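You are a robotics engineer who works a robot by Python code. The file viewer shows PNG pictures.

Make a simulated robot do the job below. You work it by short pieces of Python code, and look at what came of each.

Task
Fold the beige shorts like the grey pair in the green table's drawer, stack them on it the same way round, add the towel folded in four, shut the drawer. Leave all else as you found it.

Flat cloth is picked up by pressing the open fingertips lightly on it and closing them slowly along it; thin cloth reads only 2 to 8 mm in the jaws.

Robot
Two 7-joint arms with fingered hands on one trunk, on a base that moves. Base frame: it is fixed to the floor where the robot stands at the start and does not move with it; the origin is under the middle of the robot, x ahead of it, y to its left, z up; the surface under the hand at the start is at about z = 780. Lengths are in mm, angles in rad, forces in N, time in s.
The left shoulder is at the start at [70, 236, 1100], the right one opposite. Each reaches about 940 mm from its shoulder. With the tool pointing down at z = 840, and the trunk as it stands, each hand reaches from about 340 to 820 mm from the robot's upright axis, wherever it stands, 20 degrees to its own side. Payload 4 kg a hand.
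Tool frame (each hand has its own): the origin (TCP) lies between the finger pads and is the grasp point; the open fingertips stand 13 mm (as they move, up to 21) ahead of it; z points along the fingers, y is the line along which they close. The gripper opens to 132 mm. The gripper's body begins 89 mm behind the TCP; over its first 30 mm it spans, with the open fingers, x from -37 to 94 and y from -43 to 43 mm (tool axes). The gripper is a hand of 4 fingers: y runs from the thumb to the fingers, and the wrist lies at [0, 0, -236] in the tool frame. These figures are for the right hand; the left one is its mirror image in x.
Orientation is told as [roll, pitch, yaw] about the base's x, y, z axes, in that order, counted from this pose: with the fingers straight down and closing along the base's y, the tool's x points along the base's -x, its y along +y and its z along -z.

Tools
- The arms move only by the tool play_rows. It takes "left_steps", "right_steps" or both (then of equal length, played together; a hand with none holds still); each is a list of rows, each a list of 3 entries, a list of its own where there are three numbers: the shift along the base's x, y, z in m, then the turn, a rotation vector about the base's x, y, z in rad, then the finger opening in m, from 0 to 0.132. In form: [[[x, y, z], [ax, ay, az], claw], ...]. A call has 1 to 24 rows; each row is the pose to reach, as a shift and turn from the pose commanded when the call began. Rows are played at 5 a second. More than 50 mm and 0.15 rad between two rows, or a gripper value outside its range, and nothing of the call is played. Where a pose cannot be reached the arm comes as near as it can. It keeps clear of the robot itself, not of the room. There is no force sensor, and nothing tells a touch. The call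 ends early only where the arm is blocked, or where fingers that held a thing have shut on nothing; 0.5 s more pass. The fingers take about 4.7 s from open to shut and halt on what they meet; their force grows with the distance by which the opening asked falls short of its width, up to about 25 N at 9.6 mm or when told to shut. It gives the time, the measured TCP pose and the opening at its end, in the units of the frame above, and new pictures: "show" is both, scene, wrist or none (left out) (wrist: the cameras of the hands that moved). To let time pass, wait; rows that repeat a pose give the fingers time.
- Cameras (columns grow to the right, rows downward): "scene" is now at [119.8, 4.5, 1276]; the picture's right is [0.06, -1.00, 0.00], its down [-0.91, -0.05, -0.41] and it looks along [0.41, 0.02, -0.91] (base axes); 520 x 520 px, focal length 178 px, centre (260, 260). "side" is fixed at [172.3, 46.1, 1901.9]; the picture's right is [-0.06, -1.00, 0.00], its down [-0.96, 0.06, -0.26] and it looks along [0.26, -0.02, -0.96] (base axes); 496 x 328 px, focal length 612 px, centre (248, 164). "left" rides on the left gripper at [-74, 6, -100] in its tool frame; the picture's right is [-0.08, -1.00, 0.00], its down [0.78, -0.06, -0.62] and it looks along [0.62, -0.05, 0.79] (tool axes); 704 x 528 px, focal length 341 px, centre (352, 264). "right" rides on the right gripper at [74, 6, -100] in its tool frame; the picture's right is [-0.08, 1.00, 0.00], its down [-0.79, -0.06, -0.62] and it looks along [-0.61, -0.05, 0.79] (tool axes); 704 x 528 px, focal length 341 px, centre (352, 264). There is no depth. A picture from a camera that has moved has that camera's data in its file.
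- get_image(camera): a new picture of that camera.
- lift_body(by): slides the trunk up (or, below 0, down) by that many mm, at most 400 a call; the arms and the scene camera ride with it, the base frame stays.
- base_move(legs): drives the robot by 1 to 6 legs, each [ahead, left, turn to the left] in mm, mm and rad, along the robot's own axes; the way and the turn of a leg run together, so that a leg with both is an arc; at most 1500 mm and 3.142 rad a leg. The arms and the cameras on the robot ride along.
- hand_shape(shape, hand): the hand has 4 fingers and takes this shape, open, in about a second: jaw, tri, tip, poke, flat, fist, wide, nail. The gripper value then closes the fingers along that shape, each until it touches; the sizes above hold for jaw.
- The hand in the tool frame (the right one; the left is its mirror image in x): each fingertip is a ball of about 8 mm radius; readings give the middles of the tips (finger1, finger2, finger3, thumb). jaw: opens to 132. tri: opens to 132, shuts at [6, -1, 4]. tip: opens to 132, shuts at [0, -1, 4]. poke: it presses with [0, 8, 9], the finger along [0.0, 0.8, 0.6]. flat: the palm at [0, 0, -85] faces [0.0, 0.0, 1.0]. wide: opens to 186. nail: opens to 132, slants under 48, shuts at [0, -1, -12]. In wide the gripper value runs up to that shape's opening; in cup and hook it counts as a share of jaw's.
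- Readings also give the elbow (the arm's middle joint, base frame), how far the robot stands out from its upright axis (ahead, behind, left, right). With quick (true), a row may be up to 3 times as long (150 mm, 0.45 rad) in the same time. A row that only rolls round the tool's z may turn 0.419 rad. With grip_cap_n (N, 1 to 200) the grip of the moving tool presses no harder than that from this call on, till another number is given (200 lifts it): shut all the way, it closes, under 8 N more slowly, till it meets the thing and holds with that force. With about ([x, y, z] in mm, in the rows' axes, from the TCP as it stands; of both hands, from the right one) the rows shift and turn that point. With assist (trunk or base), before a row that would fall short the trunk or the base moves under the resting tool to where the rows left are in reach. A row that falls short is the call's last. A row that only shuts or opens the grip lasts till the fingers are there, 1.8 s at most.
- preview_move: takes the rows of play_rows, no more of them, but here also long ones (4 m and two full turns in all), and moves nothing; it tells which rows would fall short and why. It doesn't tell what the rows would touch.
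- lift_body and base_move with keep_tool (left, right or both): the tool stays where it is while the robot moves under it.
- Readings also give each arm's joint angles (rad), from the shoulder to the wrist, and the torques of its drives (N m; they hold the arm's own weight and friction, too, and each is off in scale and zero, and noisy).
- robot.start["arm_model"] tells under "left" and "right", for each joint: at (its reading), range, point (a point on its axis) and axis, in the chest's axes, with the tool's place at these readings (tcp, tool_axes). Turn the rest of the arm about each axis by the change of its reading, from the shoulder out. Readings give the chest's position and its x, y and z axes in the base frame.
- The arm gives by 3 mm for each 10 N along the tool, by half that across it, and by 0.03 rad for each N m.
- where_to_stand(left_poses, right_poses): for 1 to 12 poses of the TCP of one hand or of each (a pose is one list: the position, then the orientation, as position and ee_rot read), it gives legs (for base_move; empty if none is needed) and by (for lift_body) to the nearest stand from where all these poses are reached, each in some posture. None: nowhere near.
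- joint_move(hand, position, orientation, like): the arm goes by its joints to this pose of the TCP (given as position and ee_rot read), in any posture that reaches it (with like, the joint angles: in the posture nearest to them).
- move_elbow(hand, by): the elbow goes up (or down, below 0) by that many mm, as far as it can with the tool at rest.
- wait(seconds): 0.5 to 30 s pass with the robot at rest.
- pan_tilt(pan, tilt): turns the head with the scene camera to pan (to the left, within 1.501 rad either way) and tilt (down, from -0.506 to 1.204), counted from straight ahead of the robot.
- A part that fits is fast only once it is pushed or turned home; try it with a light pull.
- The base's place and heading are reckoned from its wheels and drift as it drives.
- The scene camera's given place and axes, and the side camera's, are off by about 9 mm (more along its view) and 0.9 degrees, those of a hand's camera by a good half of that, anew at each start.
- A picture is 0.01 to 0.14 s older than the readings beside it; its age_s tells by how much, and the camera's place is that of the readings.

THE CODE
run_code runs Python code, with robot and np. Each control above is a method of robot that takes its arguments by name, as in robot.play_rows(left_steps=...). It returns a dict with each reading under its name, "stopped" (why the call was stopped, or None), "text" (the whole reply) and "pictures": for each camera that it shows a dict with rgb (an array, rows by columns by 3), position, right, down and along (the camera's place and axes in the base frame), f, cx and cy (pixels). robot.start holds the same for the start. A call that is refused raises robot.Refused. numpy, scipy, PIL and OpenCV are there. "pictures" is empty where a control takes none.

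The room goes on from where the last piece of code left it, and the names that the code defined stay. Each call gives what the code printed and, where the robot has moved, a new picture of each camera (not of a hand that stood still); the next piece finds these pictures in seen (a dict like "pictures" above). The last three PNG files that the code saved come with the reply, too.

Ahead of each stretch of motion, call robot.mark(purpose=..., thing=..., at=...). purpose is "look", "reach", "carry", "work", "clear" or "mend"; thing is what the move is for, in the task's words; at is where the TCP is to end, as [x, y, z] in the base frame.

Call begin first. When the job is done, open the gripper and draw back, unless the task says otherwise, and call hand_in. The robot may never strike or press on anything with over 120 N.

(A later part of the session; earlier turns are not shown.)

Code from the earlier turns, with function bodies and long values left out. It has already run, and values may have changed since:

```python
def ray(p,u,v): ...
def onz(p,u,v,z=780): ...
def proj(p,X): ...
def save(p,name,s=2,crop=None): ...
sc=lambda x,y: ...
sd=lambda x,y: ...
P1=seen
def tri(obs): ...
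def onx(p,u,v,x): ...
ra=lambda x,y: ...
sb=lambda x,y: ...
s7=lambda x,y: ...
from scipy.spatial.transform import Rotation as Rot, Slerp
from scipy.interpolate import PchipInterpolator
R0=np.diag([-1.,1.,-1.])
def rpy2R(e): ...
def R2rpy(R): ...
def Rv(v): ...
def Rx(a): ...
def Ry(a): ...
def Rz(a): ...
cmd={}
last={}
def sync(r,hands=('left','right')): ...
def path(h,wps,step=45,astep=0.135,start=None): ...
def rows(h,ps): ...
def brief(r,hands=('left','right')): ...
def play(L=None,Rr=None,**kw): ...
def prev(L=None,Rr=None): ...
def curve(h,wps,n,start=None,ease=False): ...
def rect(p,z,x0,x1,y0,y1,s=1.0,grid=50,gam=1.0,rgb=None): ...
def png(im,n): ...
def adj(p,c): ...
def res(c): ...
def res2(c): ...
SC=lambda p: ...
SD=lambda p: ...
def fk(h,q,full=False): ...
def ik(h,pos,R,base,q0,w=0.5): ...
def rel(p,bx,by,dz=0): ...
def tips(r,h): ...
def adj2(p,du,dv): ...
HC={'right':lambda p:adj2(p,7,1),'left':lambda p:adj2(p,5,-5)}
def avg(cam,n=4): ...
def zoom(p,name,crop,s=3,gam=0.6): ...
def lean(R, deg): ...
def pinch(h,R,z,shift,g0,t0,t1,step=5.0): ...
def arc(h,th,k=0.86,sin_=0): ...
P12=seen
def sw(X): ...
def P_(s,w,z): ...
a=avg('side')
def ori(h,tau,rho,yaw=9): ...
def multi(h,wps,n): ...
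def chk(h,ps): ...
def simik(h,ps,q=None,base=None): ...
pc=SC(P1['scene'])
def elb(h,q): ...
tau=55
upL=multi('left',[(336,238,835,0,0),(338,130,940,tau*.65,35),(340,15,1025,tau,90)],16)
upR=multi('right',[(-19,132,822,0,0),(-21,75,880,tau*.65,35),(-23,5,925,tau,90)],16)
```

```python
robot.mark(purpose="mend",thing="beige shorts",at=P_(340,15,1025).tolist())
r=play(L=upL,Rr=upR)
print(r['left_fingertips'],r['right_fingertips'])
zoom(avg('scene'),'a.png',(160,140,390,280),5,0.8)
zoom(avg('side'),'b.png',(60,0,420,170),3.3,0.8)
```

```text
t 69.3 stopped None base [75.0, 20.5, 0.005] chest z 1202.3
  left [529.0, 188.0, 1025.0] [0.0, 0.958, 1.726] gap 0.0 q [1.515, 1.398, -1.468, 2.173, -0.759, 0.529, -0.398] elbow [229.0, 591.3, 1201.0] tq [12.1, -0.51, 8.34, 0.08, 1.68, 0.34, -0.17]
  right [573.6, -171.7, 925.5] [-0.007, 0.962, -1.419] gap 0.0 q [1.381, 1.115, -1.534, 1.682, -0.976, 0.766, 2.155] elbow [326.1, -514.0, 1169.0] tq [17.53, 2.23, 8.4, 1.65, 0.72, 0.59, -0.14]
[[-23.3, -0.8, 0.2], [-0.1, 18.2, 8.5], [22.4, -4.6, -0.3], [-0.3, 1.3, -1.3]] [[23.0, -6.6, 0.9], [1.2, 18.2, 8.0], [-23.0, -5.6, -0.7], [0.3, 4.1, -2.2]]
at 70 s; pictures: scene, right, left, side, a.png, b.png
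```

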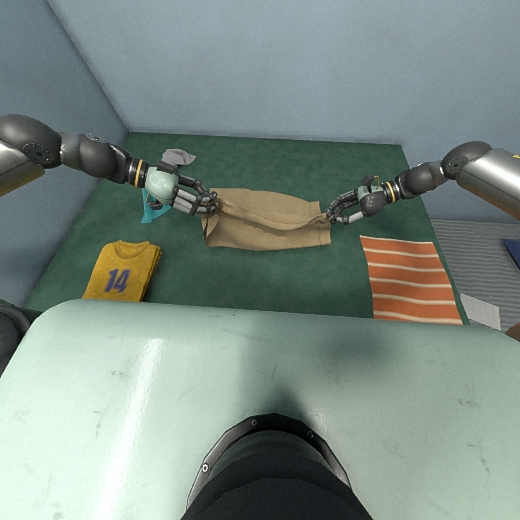

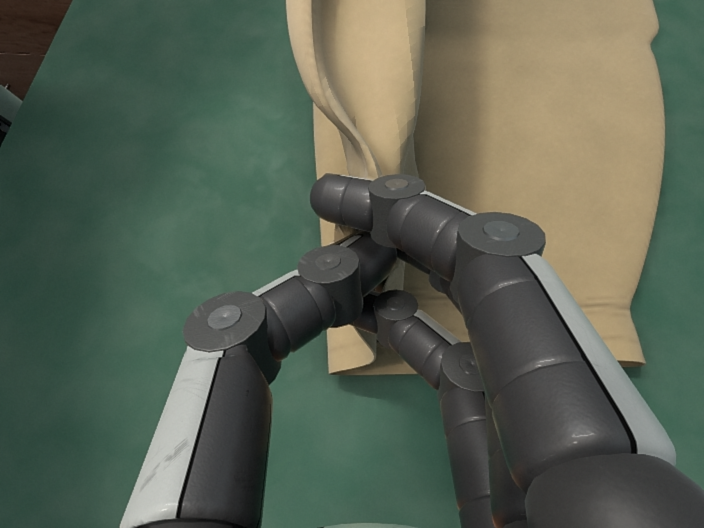

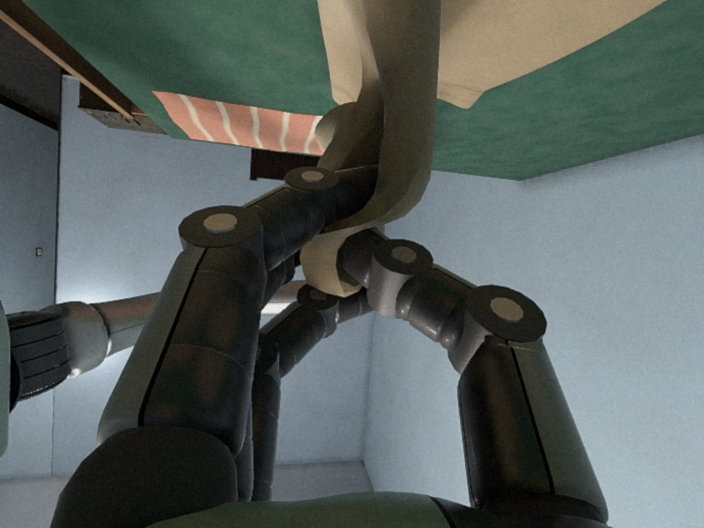

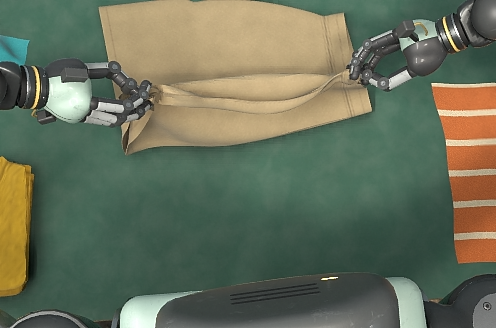

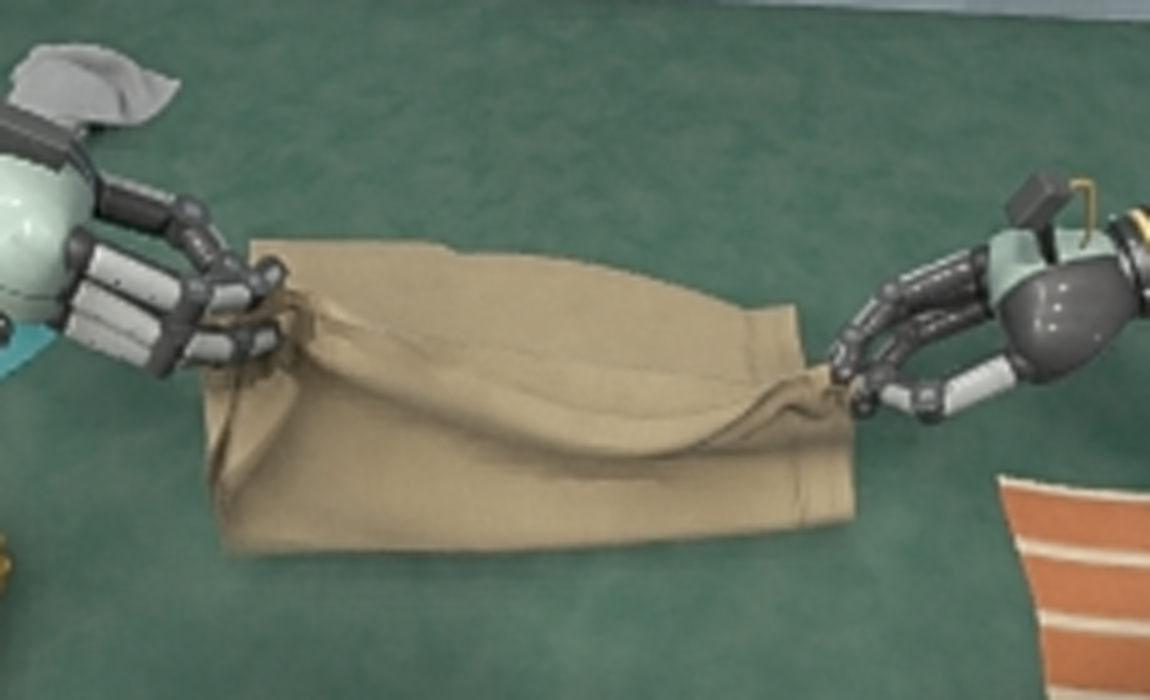

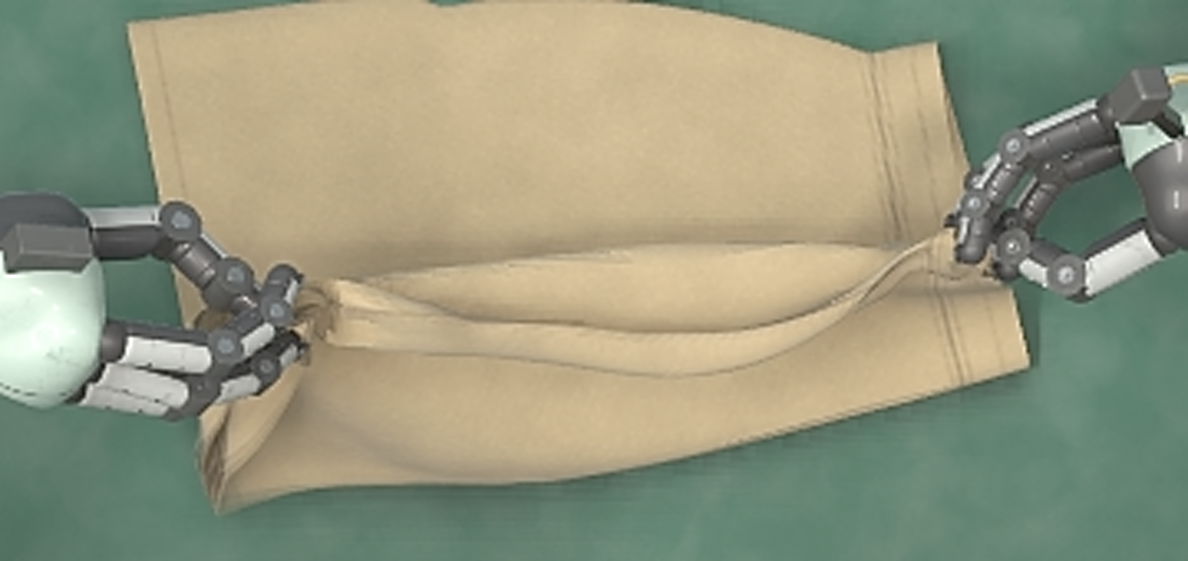

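```python
robot.mark(purpose="work",thing="beige shorts",at=P_(372,150,925).tolist())
dL=multi('left',[(340,15,1025,tau,90),(360,80,985,tau,135),(372,150,925,tau,172)],11)
dR=multi('right',[(-23,5,925,tau,90),(-35,40,905,tau,128),(-42,78,878,tau,160)],11)
chk('left',dL);chk('right',dR)
r=prev(L=dL,Rr=dR)
if 'every row' in r['text']:
    r=play(L=dL,Rr=dR)
    print(r['left_fingertips'],r['right_fingertips'])
    zoom(avg('scene'),'a.png',(160,140,390,280),5,0.8)
    zoom(avg('side'),'b.png',(60,0,420,170),3.3,0.8)
```

```text
left 11 max step 18.1 0.153
right 11 max step 9.0 0.128
every row is in reach
left fingertips at the last pose, as now bent (base frame): [[635.0, 238.0, 921.0], [658.0, 223.0, 935.0], [681.0, 244.0, 924.0], [658.0, 240.0, 926.0]]
right fingertips at the last pose, as now bent (base frame): [[667.0, -169.0, 889.0], [656.0, -182.0, 860.0], [626.0, -186.0, 878.0], [651.0, -184.0, 876.0]]
Traceback (most recent call last):
  File "code45", line 8, in <module>
    r=play(L=dL,Rr=dR)
  File "code7", line 48, in play
    r=robot.play_rows(**k); last.update(r)
Refused: row 1 steps farther than a row can; nothing moved
at 70 s; pictures: scene, side
```

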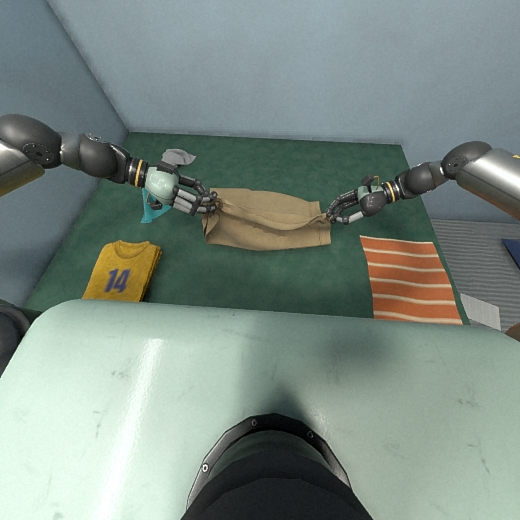

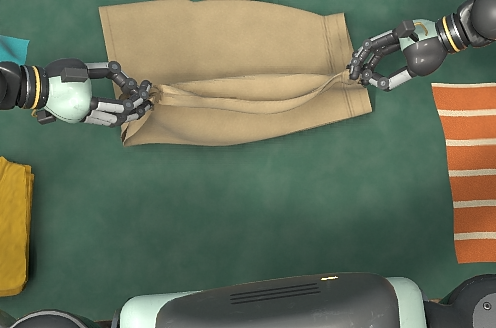

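```python
dL=multi('left',[(340,15,1025,tau,90),(360,80,985,tau,135),(372,150,925,tau,172)],13)
dR=multi('right',[(-23,5,925,tau,90),(-35,40,905,tau,128),(-42,78,878,tau,160)],13)
r=play(L=dL,Rr=dR)
print(r['left_fingertips'],r['right_fingertips'])
zoom(avg('scene'),'a.png',(160,140,390,280),5,0.8)
zoom(avg('side'),'b.png',(60,0,420,170),3.3,0.8)
```

```text
t 76.0 stopped None base [75.0, 20.5, 0.005] chest z 1198.8
  left [658.4, 238.3, 924.0] [0.96, 0.11, -3.065] gap 0.0 q [1.37, 1.098, -1.52, 1.56, -0.803, 0.672, 0.667] elbow [322.0, 550.1, 1163.0] tq [18.56, 4.08, 9.57, -0.01, 1.03, -0.01, -0.06]
  right [649.2, -177.7, 877.7] [-0.934, 0.281, -2.78] gap 0.0 q [1.272, 0.836, -1.395, 1.183, -1.251, 0.78, 3.033] elbow [393.9, -453.0, 1129.0] tq [20.91, 5.74, 7.25, 1.11, 0.05, 0.03, -0.07]
[[-22.3, -5.6, -0.5], [-0.7, 20.0, 9.1], [22.7, -5.7, 0.1], [0.0, 3.5, -2.0]] [[22.7, -7.1, -0.3], [0.7, 18.3, 9.3], [-23.5, -6.9, -0.3], [0.3, 4.1, -2.2]]
at 77 s; pictures: scene, right, left, side, a.png, b.png
```

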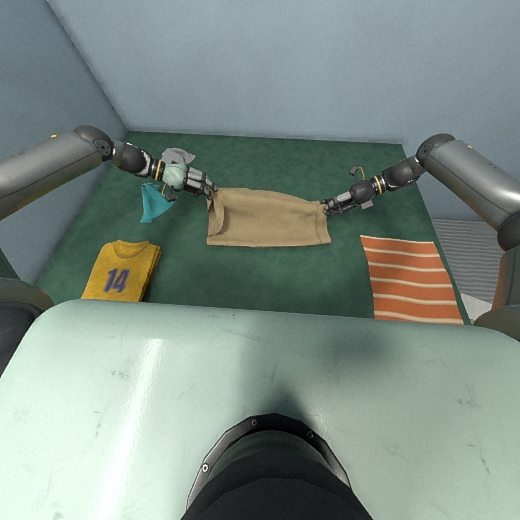

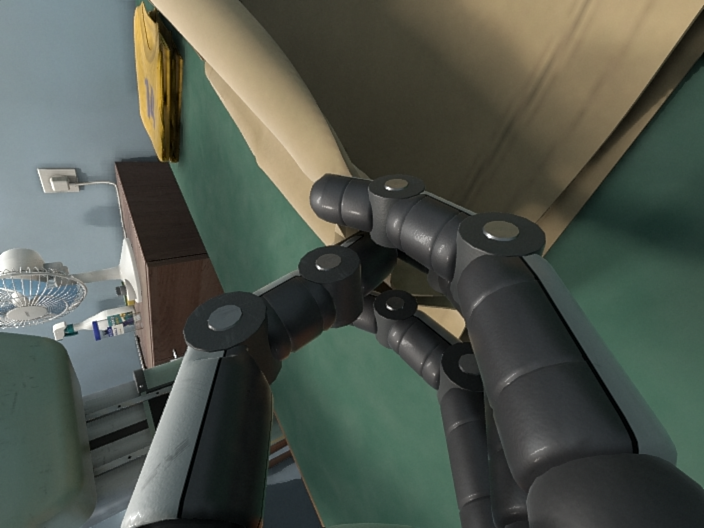

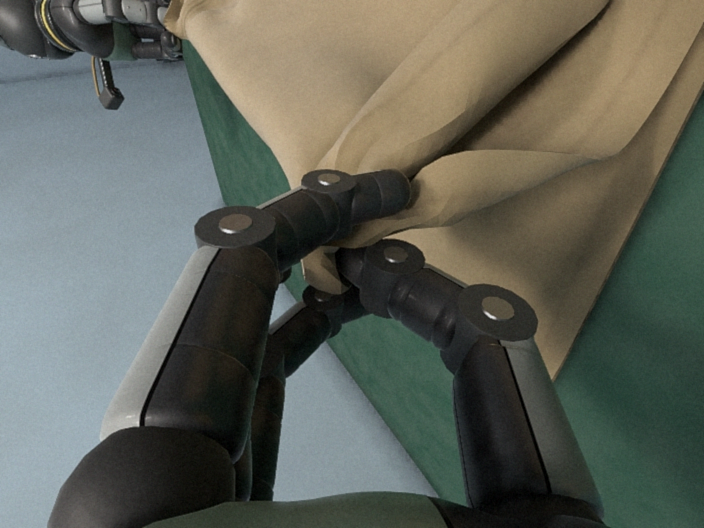

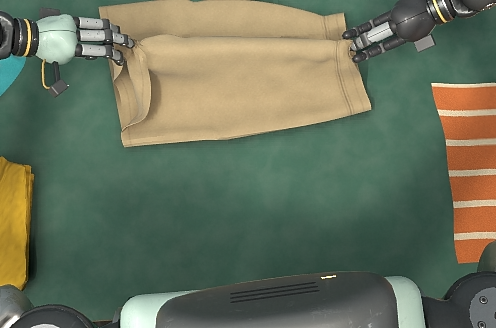

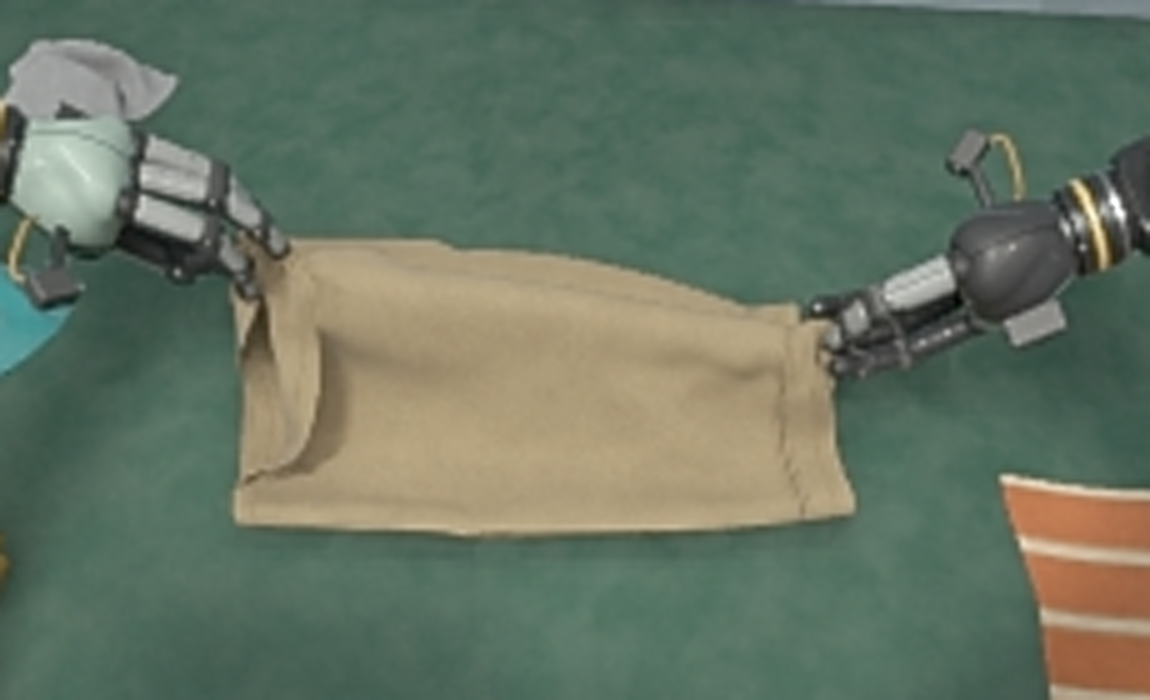

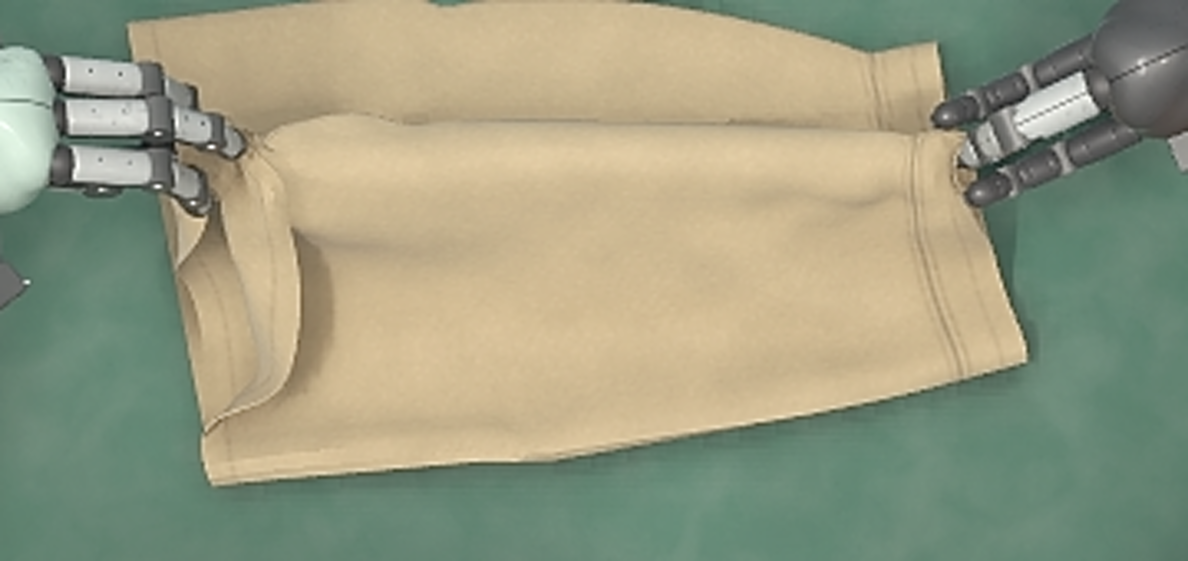

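```python
dL=multi('left',[(372,150,925,tau,172),(376,215,892,tau,174),(379,260,848,tau,175)],8)
dR=multi('right',[(-42,78,878,tau,160),(-43,118,863,tau,156),(-44,146,841,tau,152)],8)
r=prev(L=dL,Rr=dR)
if 'every row' in r['text']:
    r=play(L=dL,Rr=dR)
    zoom(avg('scene'),'a.png',(160,140,390,280),5,0.8)
    png(rect(SD(avg('side')),790,480,840,-280,350,2),'b.png')
```

```text
every row is in reach
left fingertips at the last pose, as now bent (base frame): [[743.0, 265.0, 841.0], [767.0, 245.0, 859.0], [788.0, 270.0, 845.0], [765.0, 262.0, 852.0]]
right fingertips at the last pose, as now bent (base frame): [[732.0, -160.0, 855.0], [725.0, -172.0, 823.0], [694.0, -179.0, 838.0], [719.0, -175.0, 839.0]]
t 78.6 stopped None base [75.0, 20.5, 0.005] chest z 1198.7
  left [766.0, 259.9, 846.8] [0.967, 0.065, -3.04] gap 0.0 q [1.382, 0.651, -1.758, 0.754, -0.81, 1.019, 0.459] elbow [429.1, 441.9, 1138.0] tq [24.9, 6.05, 5.01, -3.66, 0.65, -0.32, -0.16]
  right [718.6, -168.1, 840.8] [-0.902, 0.395, -2.686] gap 0.0 q [1.414, 0.466, -1.883, 0.593, -1.145, 1.19, 2.754] elbow [464.9, -343.9, 1138.8] tq [25.53, 5.9, 2.8, -2.13, -0.36, -0.22, -0.09]
at 79 s; pictures: scene, right, left, side, a.png, b.png
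```

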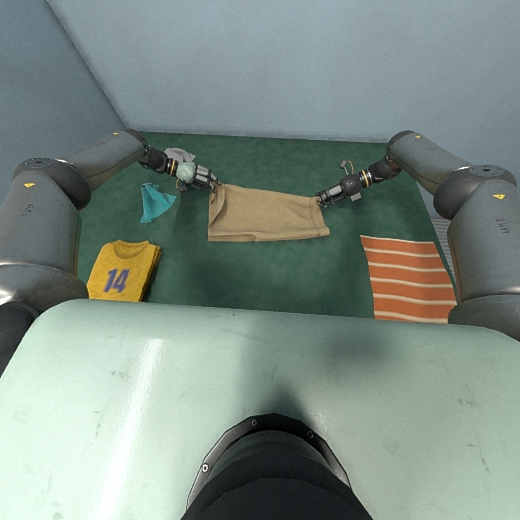

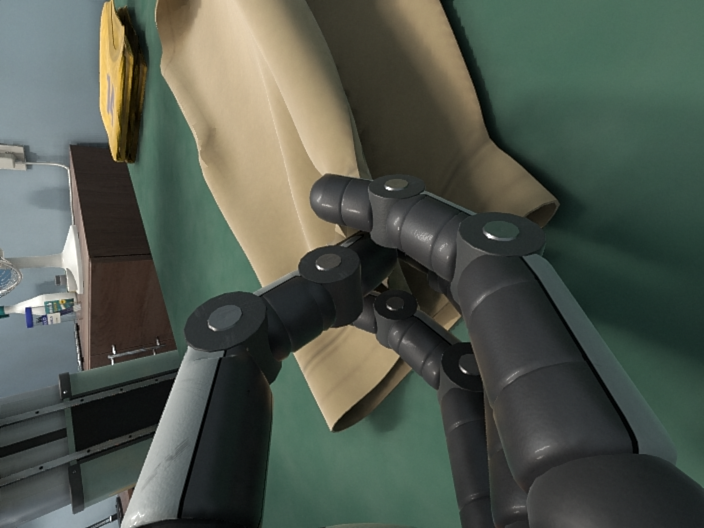

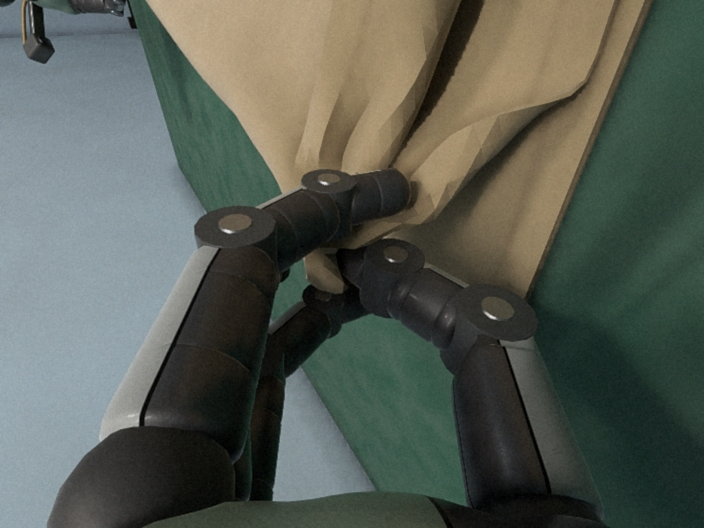

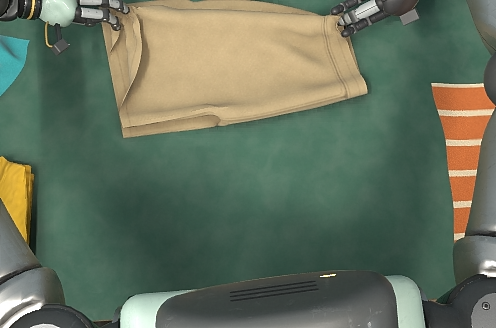

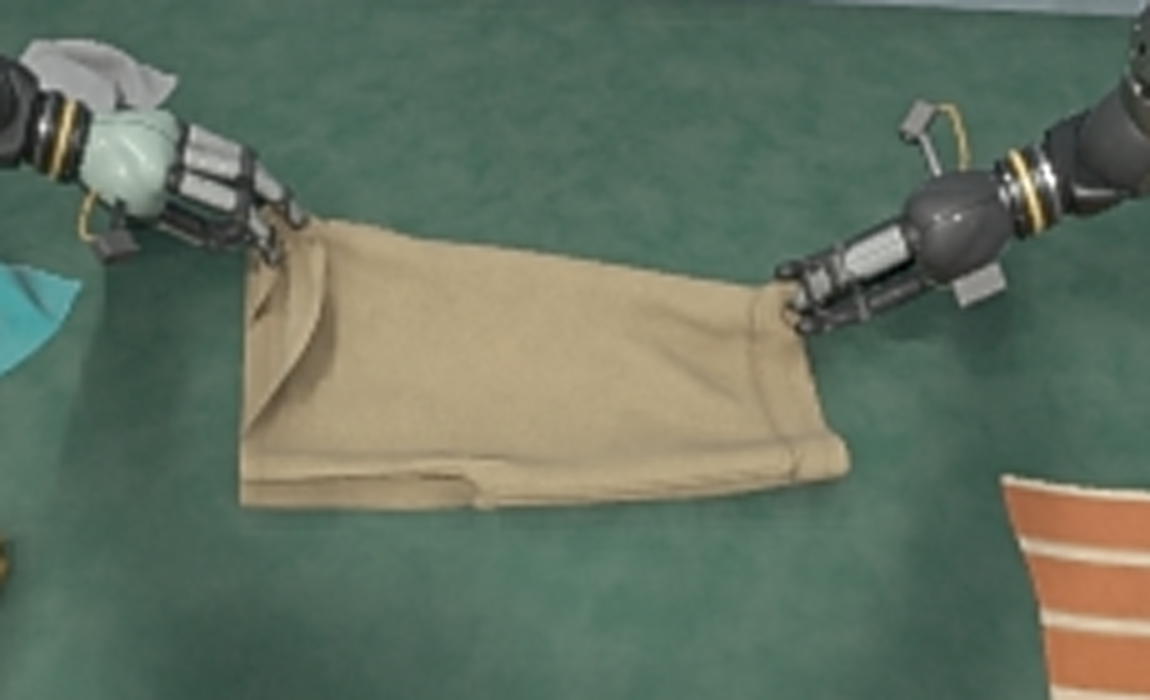

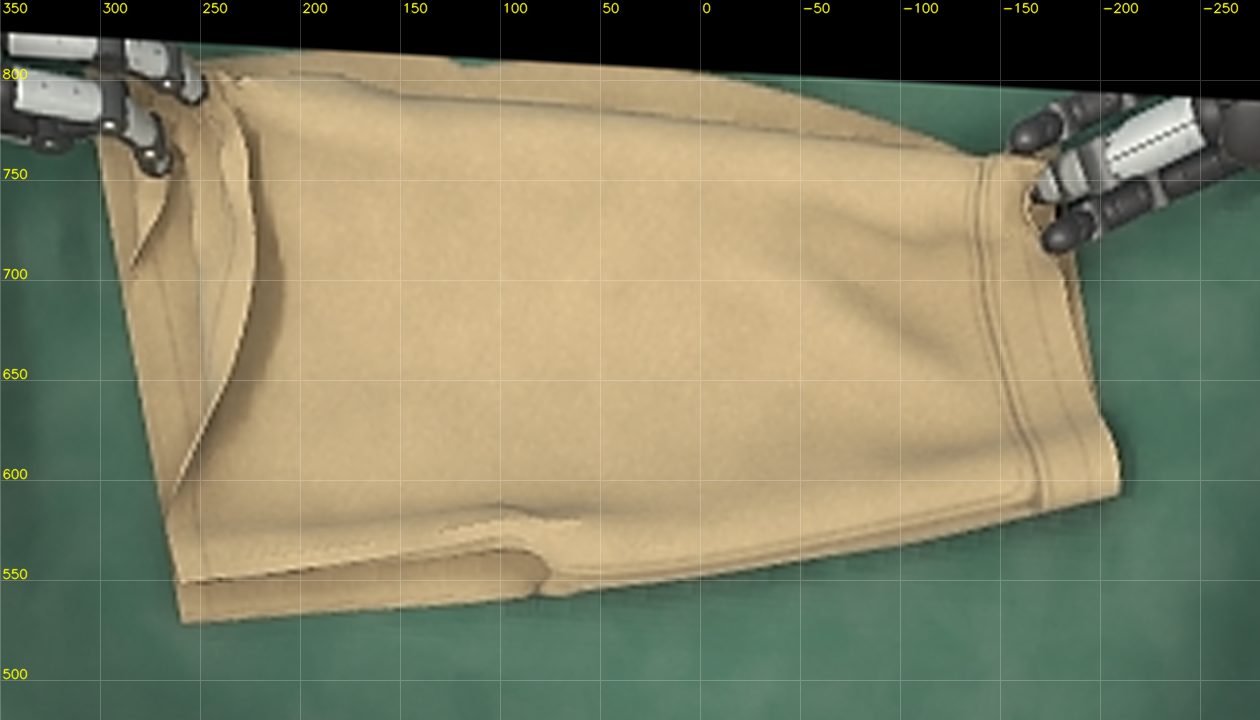

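```python
oL=ori('left',tau,175); oR=ori('right',tau,152)
pl=path('left',[(P_(382,256,826),oL,0,3)]); pr=path('right',[(P_(-45,142,827),oR,0,3)])
r=play(L=pl,Rr=pr)
robot.mark(purpose="clear",thing="beige shorts",at=P_(445,256,850).tolist())
pl=path('left',[(P_(383,256,829),oL,32,1)])*7; pr=path('right',[(P_(-46,142,830),oR,32,1)])*7
pl+=path('left',[(P_(418,256,834),oL,40,4),(P_(452,254,856),oL,50,3)],start=pl[-1])
pr+=path('right',[(P_(-81,142,835),oR,40,4),(P_(-115,140,857),oR,50,3)],start=pr[-1])
r=prev(L=pl,Rr=pr)
if 'every row' in r['text']:
    r=play(L=pl,Rr=pr)
    zoom(avg('scene'),'a.png',(160,140,390,280),5,0.8)
    png(rect(SD(avg('side')),790,480,840,-280,350,2),'b.png')
```

```text
t 79.9 stopped None base [75.0, 20.5, 0.005] chest z 1199.0
  left [762.0, 262.5, 825.1] [0.965, 0.067, -3.037] gap 0.0 q [1.344, 0.637, -1.763, 0.721, -0.78, 1.028, 0.449] elbow [429.0, 437.1, 1126.0] tq [23.57, 6.24, 5.0, -3.47, 0.51, -0.5, -0.14]
  right [714.6, -169.6, 826.5] [-0.902, 0.395, -2.688] gap 0.0 q [1.388, 0.463, -1.881, 0.579, -1.127, 1.189, 2.747] elbow [463.9, -343.2, 1131.0] tq [25.31, 5.93, 2.53, -2.5, -0.38, -0.31, -0.1]
every row is in reach
left fingertips at the last pose, as now bent (base frame): [[726.0, 336.0, 849.0], [750.0, 315.0, 867.0], [771.0, 341.0, 853.0], [748.0, 333.0, 860.0]]
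right fingertips at the last pose, as now bent (base frame): [[737.0, -231.0, 871.0], [730.0, -243.0, 839.0], [699.0, -250.0, 854.0], [724.0, -246.0, 855.0]]
t 83.7 stopped None base [75.0, 20.5, 0.005] chest z 1199.1
  left [748.7, 334.7, 856.5] [0.962, 0.071, -3.035] gap 49.2 q [1.44, 0.719, -1.918, 0.696, -0.771, 1.182, 0.426] elbow [417.2, 462.1, 1152.0] tq [23.25, 0.37, 5.12, -1.5, 0.61, 0.69, -0.16]
  right [721.0, -242.0, 857.7] [-0.904, 0.393, -2.688] gap 49.8 q [1.477, 0.485, -2.203, 0.503, -0.939, 1.492, 2.845] elbow [463.0, -355.0, 1150.9] tq [25.42, 0.8, 2.77, -2.66, 0.24, 0.72, -0.08]
at 84 s; pictures: scene, right, left, side, a.png, b.png
```

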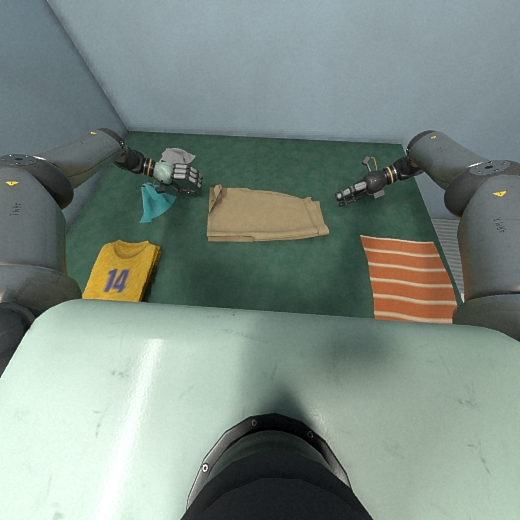

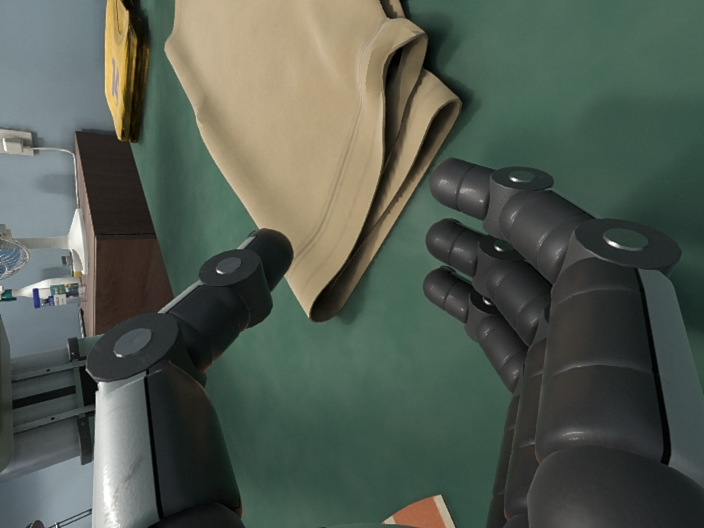

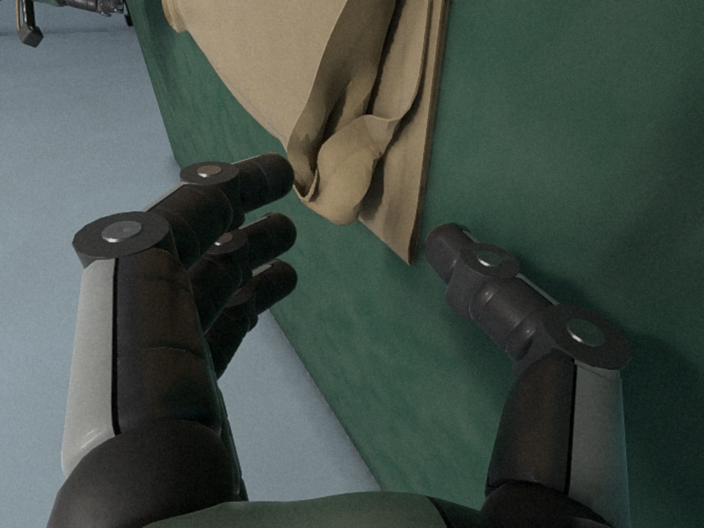

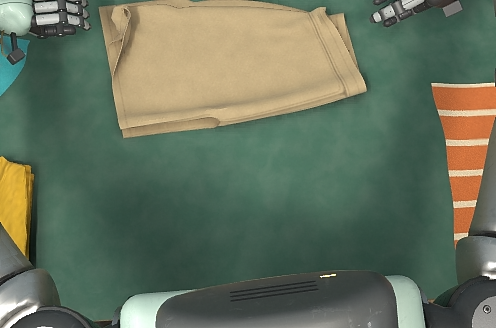

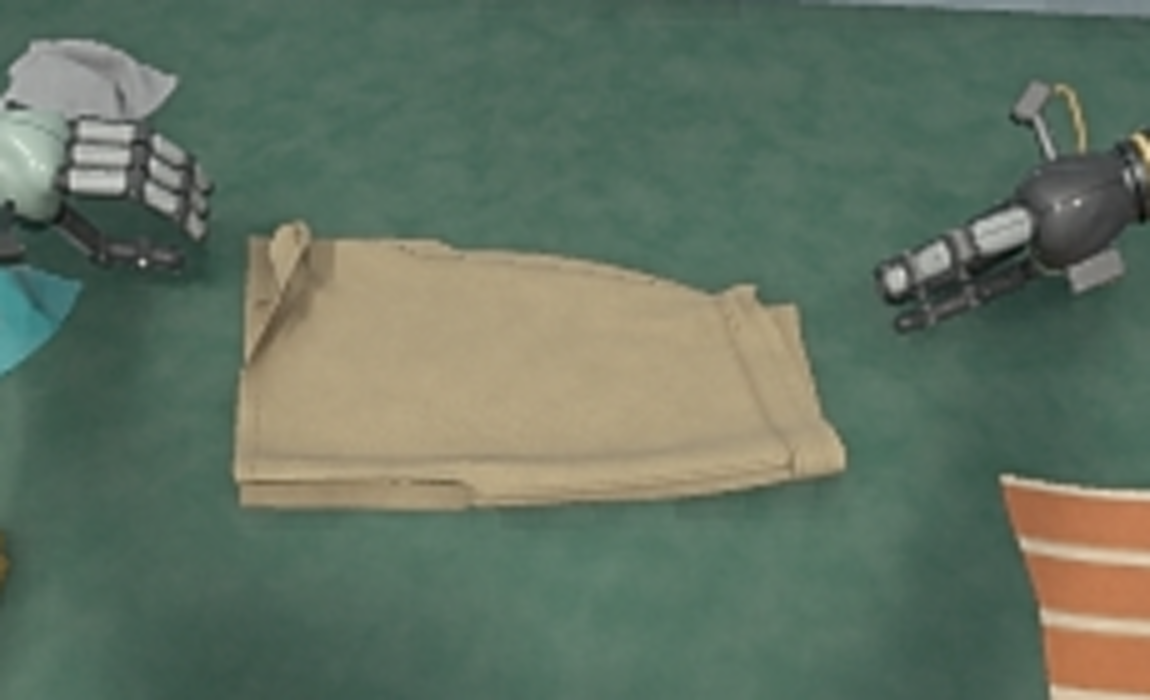

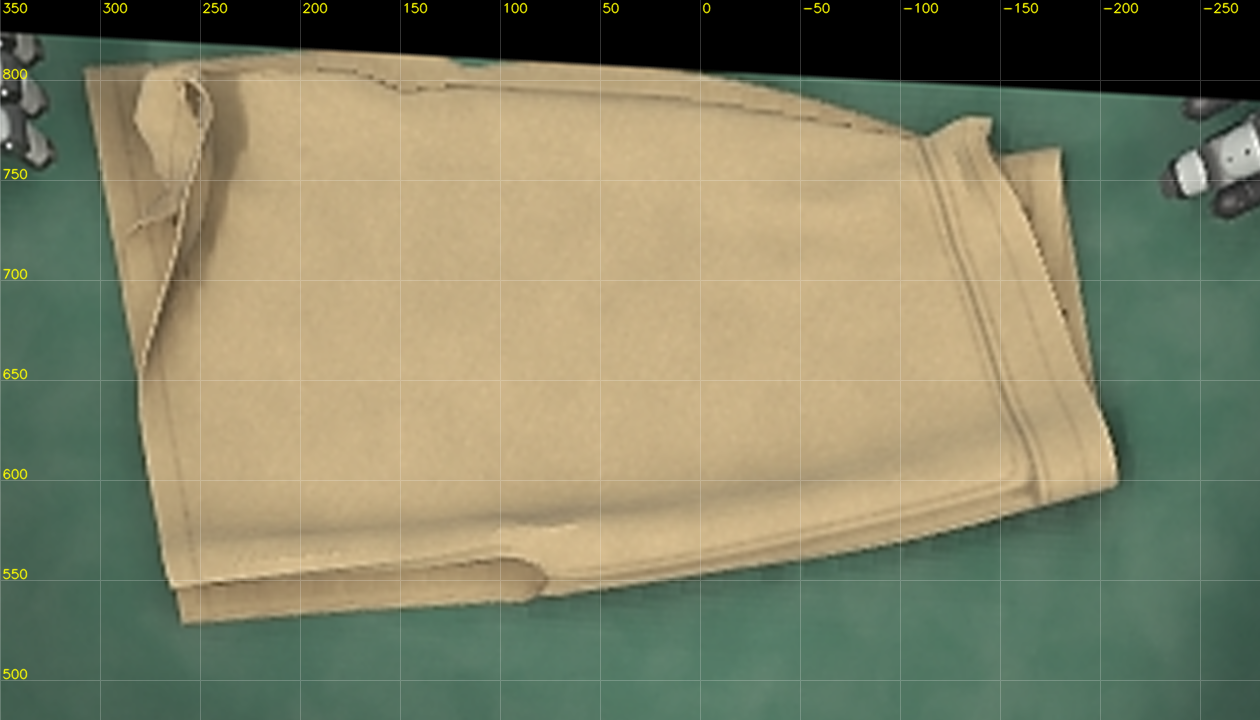

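```python
P15={k:avg(k) for k in ('scene','side','left','right')}
pR=HC['right'](P15['right']); pL=HC['left'](P15['left']); pS=SD(P15['side']); pC=SC(P15['scene'])
zoom(P15['left'],'a.png',(240,0,480,290),4,0.7)
zoom(P15['side'],'b.png',(85,0,165,90),12,0.8)
zoom(P15['right'],'c.png',(280,0,500,340),3.2,0.7)
q=proj(pS,[800,254,790]); print(q)
X,e=tri([(pL,306,200),(pS,*q)]); print('tip',X,sw(X),e)
X,e=tri([(pL,306,200),(pC,220,185)]); print('tip',X,sw(X),e)
print('bottom corner',onz(pL,411,265,784),onz(pS,99,7,784))
X,e=tri([(pR,426,36),(pS,326,8)]); print('top waist',X,sw(X),e)
X,e=tri([(pR,461,99),(pS,344,12.5)]); print('bottom waist',X,sw(X),e)
X,e=tri([(pR,319,321),(pS,366.5,92)]); print('fold waist',X,sw(X),e)
```

```text
[125.3   7.9]
tip [783.2 249.  829.1] [361.8 274.9 829.1] [array([ 2.3, -8.7]), array([-1.3, -2.6])]
tip [787.1 247.6 827.3] [359.8 278.5 827.3] [array([ 3.9, -5.5]), array([-0.2, -1.1])]
bottom corner [821.9 304.4 784. ] [808.3 307.9 784. ]
top waist [ 775.8 -147.1  790.7] [-28.7 207.9 790.7] [array([-0., -4.]), array([0.4, 0.8])]
bottom waist [ 766.4 -183.7  785.6] [-63.4 193.1 785.6] [array([-0.1, -5. ]), array([0.7, 0.9])]
fold waist [ 591.6 -207.8  796.9] [-60.9  16.7 796.9] [array([-0.2, -1.1]), array([0.5, 0.2])]
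at 84 s; pictures: a.png, b.png, c.png
```

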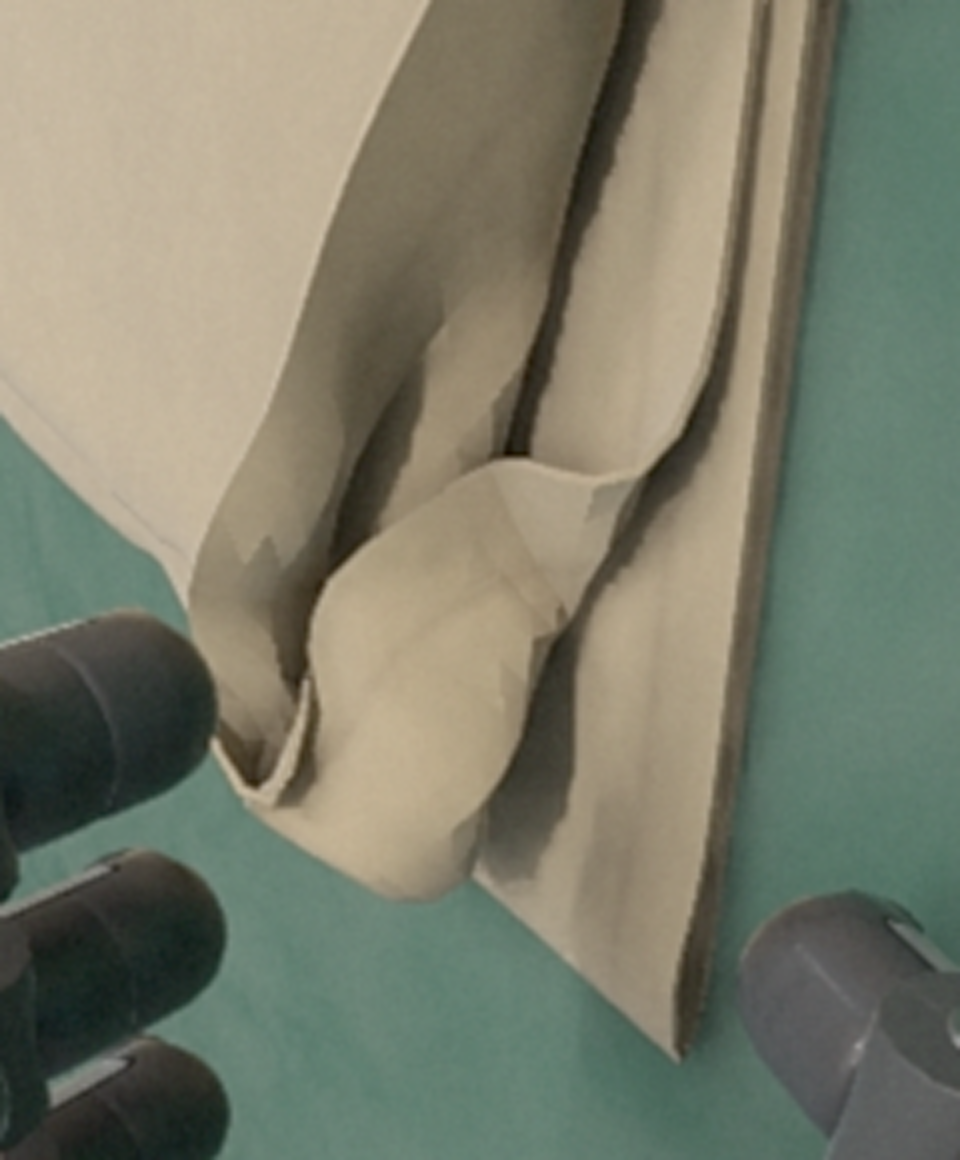

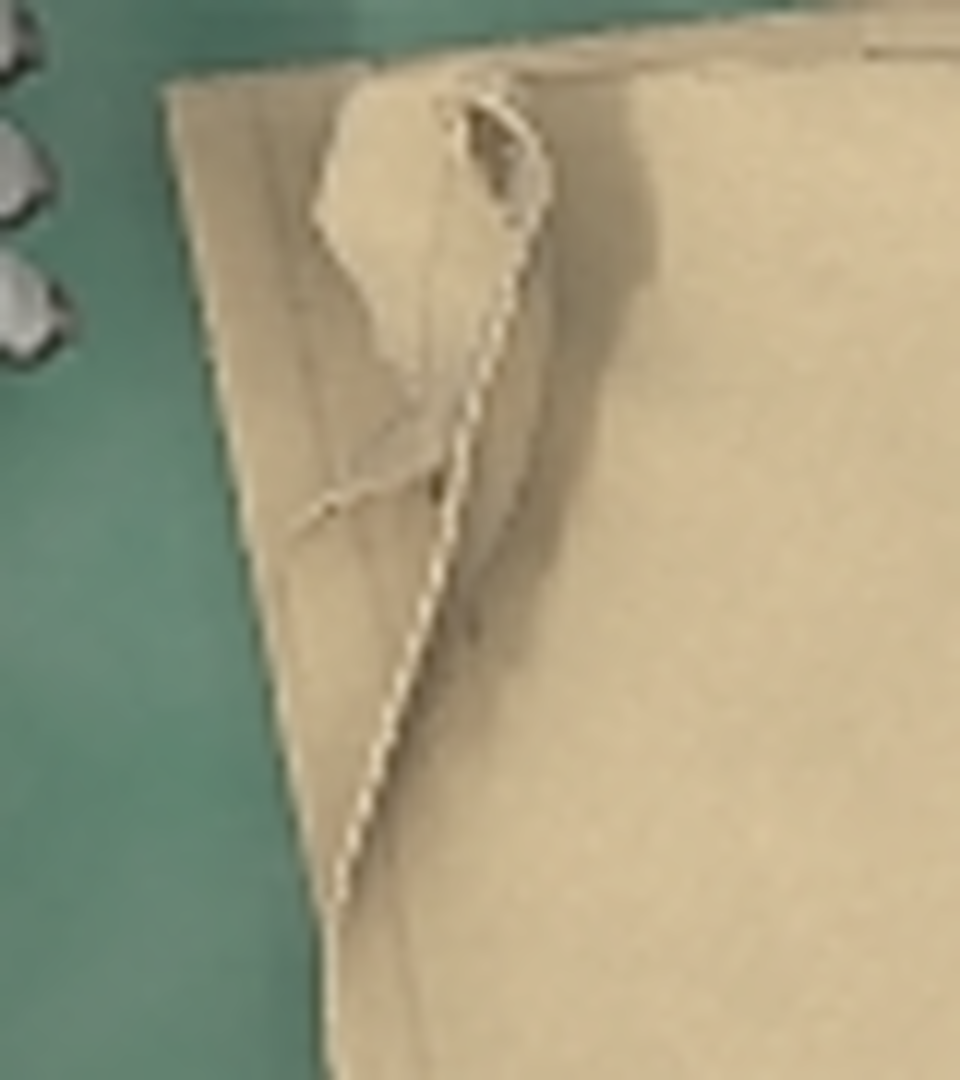

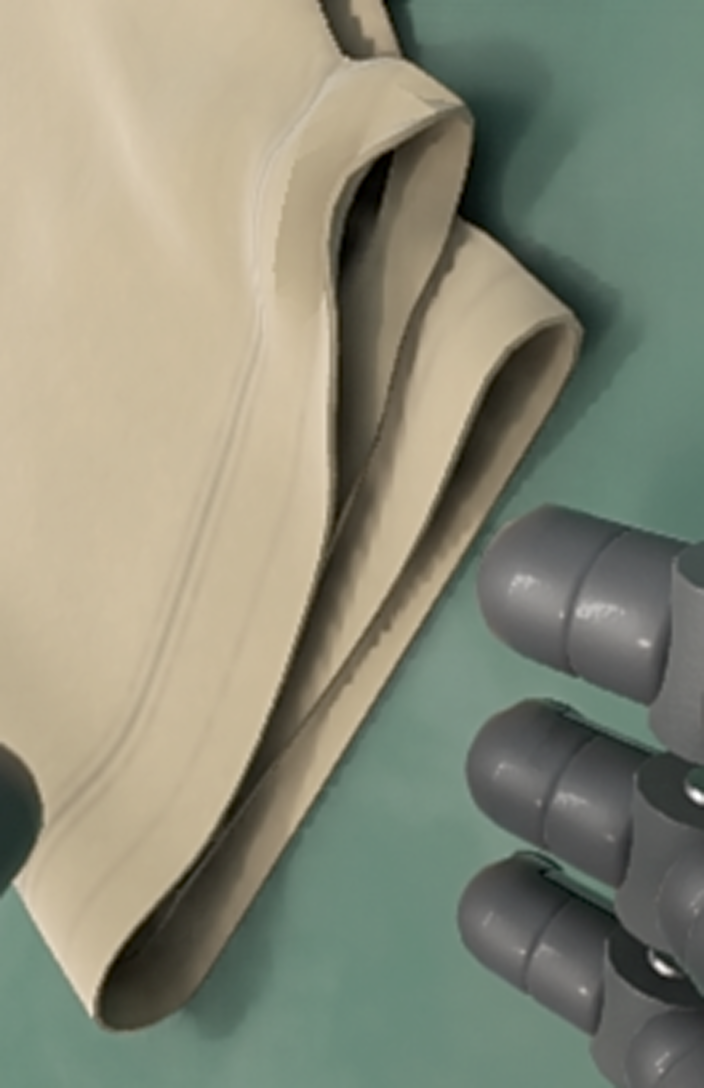

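```python
def chain(h,q,b):
    Pt,Q,pp=fk(h,q,True); B=Rv([0,0,b[2]]); o=np.array([b[0],b[1],b[3]])
    f=lambda x:B@(x+[3.6,0,0])+o
    return [f(pp[1]),f(pp[3]),f(pp[4]),f(pp[5]),f(Pt-Q[:,2]*60)]
def gap2(qa,qb,b):
    A=chain('left',qa,b);Bc=chain('right',qb,b); rad=[60,45,48,42]; best=1e9
    t=np.linspace(0,1,15)[:,None]
    for i in range(4):
        for j in range(4):
            d=np.linalg.norm((A[i]+(A[i+1]-A[i])*t)[:,None]-(Bc[j]+(Bc[j+1]-Bc[j])*t)[None],axis=2).min()-rad[i]-rad[j]
            best=min(best,d)
    return best
Rw=Rz(189)@R0
GLw=P_(-34,38,795); GRw=P_(-28,174,792); print(GLw,GRw)
qLs=np.array([1.75,0.3,-2.1,1.3,-1.1,0.3,0.8]); qRs=np.array([1.75,0.3,-2.1,1.1,-1.1,0.3,-2.1])
for b in [(75,-200,0,1200),(75,-260,0,1200),(60,-250,0.2,1200),(50,-300,0.3,1200),(40,-330,0.4,1200),(60,-300,0.3,1200),(50,-340,0.3,1200),(30,-380,0.5,1200)]:
    qa,ea=ik('left',GLw,Rw,b,qLs,w=3); qb,eb=ik('right',GRw,Rw,b,qRs,w=3)
    cx=b[0]-58*np.cos(b[2])+119*np.sin(b[2])
    print(b,round(ea),round(eb),'gap',round(gap2(qa,qb,b)),'col x',round(cx),np.round(qa,2).tolist(),np.round(qb,2).tolist())
pc=SC(P1['scene'])
print('mattress',onz(pc,297,255,0),onz(pc,500,270,0),'leg foot',onz(pc,338,273,0))
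zoom(P1['scene'],'a.png',(260,180,520,330),4.5,0.55)
```

```text
[ 608.6 -178.   795. ] [ 742.2 -151.6  792. ]
(75, -200, 0, 1200) 0 8 gap -77 col x 17 [1.64, 0.16, -1.98, 1.48, -1.18, 0.11, 1.48] [1.59, -0.37, -2.54, 0.54, -0.92, 0.79, -2.1]
(75, -260, 0, 1200) 0 36 gap -54 col x 17 [1.67, 0.31, -2.01, 1.59, -1.16, 0.09, 1.43] [1.64, -0.37, -2.48, 0.68, -0.82, 0.7, -1.96]
(60, -250, 0.2, 1200) 0 0 gap -66 col x 27 [1.63, -0.04, -2.0, 1.24, -1.18, 0.2, 1.26] [1.6, -0.23, -2.52, 0.58, -0.94, 0.78, -2.04]
(50, -300, 0.3, 1200) 0 4 gap -73 col x 30 [1.63, -0.1, -2.03, 1.12, -1.17, 0.26, 1.12] [1.53, -0.23, -2.54, 0.41, -1.0, 0.82, -2.08]
(40, -330, 0.4, 1200) 0 4 gap -71 col x 33 [1.63, -0.24, -2.1, 0.92, -1.15, 0.36, 0.98] [1.53, -0.16, -2.54, 0.4, -1.01, 0.83, -2.06]
(60, -300, 0.3, 1200) 0 0 gap -61 col x 40 [1.64, -0.07, -2.02, 1.18, -1.17, 0.23, 1.15] [1.59, -0.2, -2.53, 0.56, -0.94, 0.79, -1.98]
(50, -340, 0.3, 1200) 0 19 gap -70 col x 30 [1.65, -0.01, -2.05, 1.17, -1.15, 0.25, 1.08] [1.53, -0.28, -2.54, 0.39, -0.97, 0.81, -2.02]
(30, -380, 0.5, 1200) 2 13 gap -66 col x 36 [1.61, -0.37, -2.25, 0.71, -1.1, 0.54, 0.85] [1.52, -0.12, -2.54, 0.38, -0.99, 0.82, -2.0]
mattress [ 336.  -319.9    0. ] [  342.5 -1897.4     0. ] leg foot [ 208.1 -634.     0. ]
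at 84 s; pictures: a.png
```

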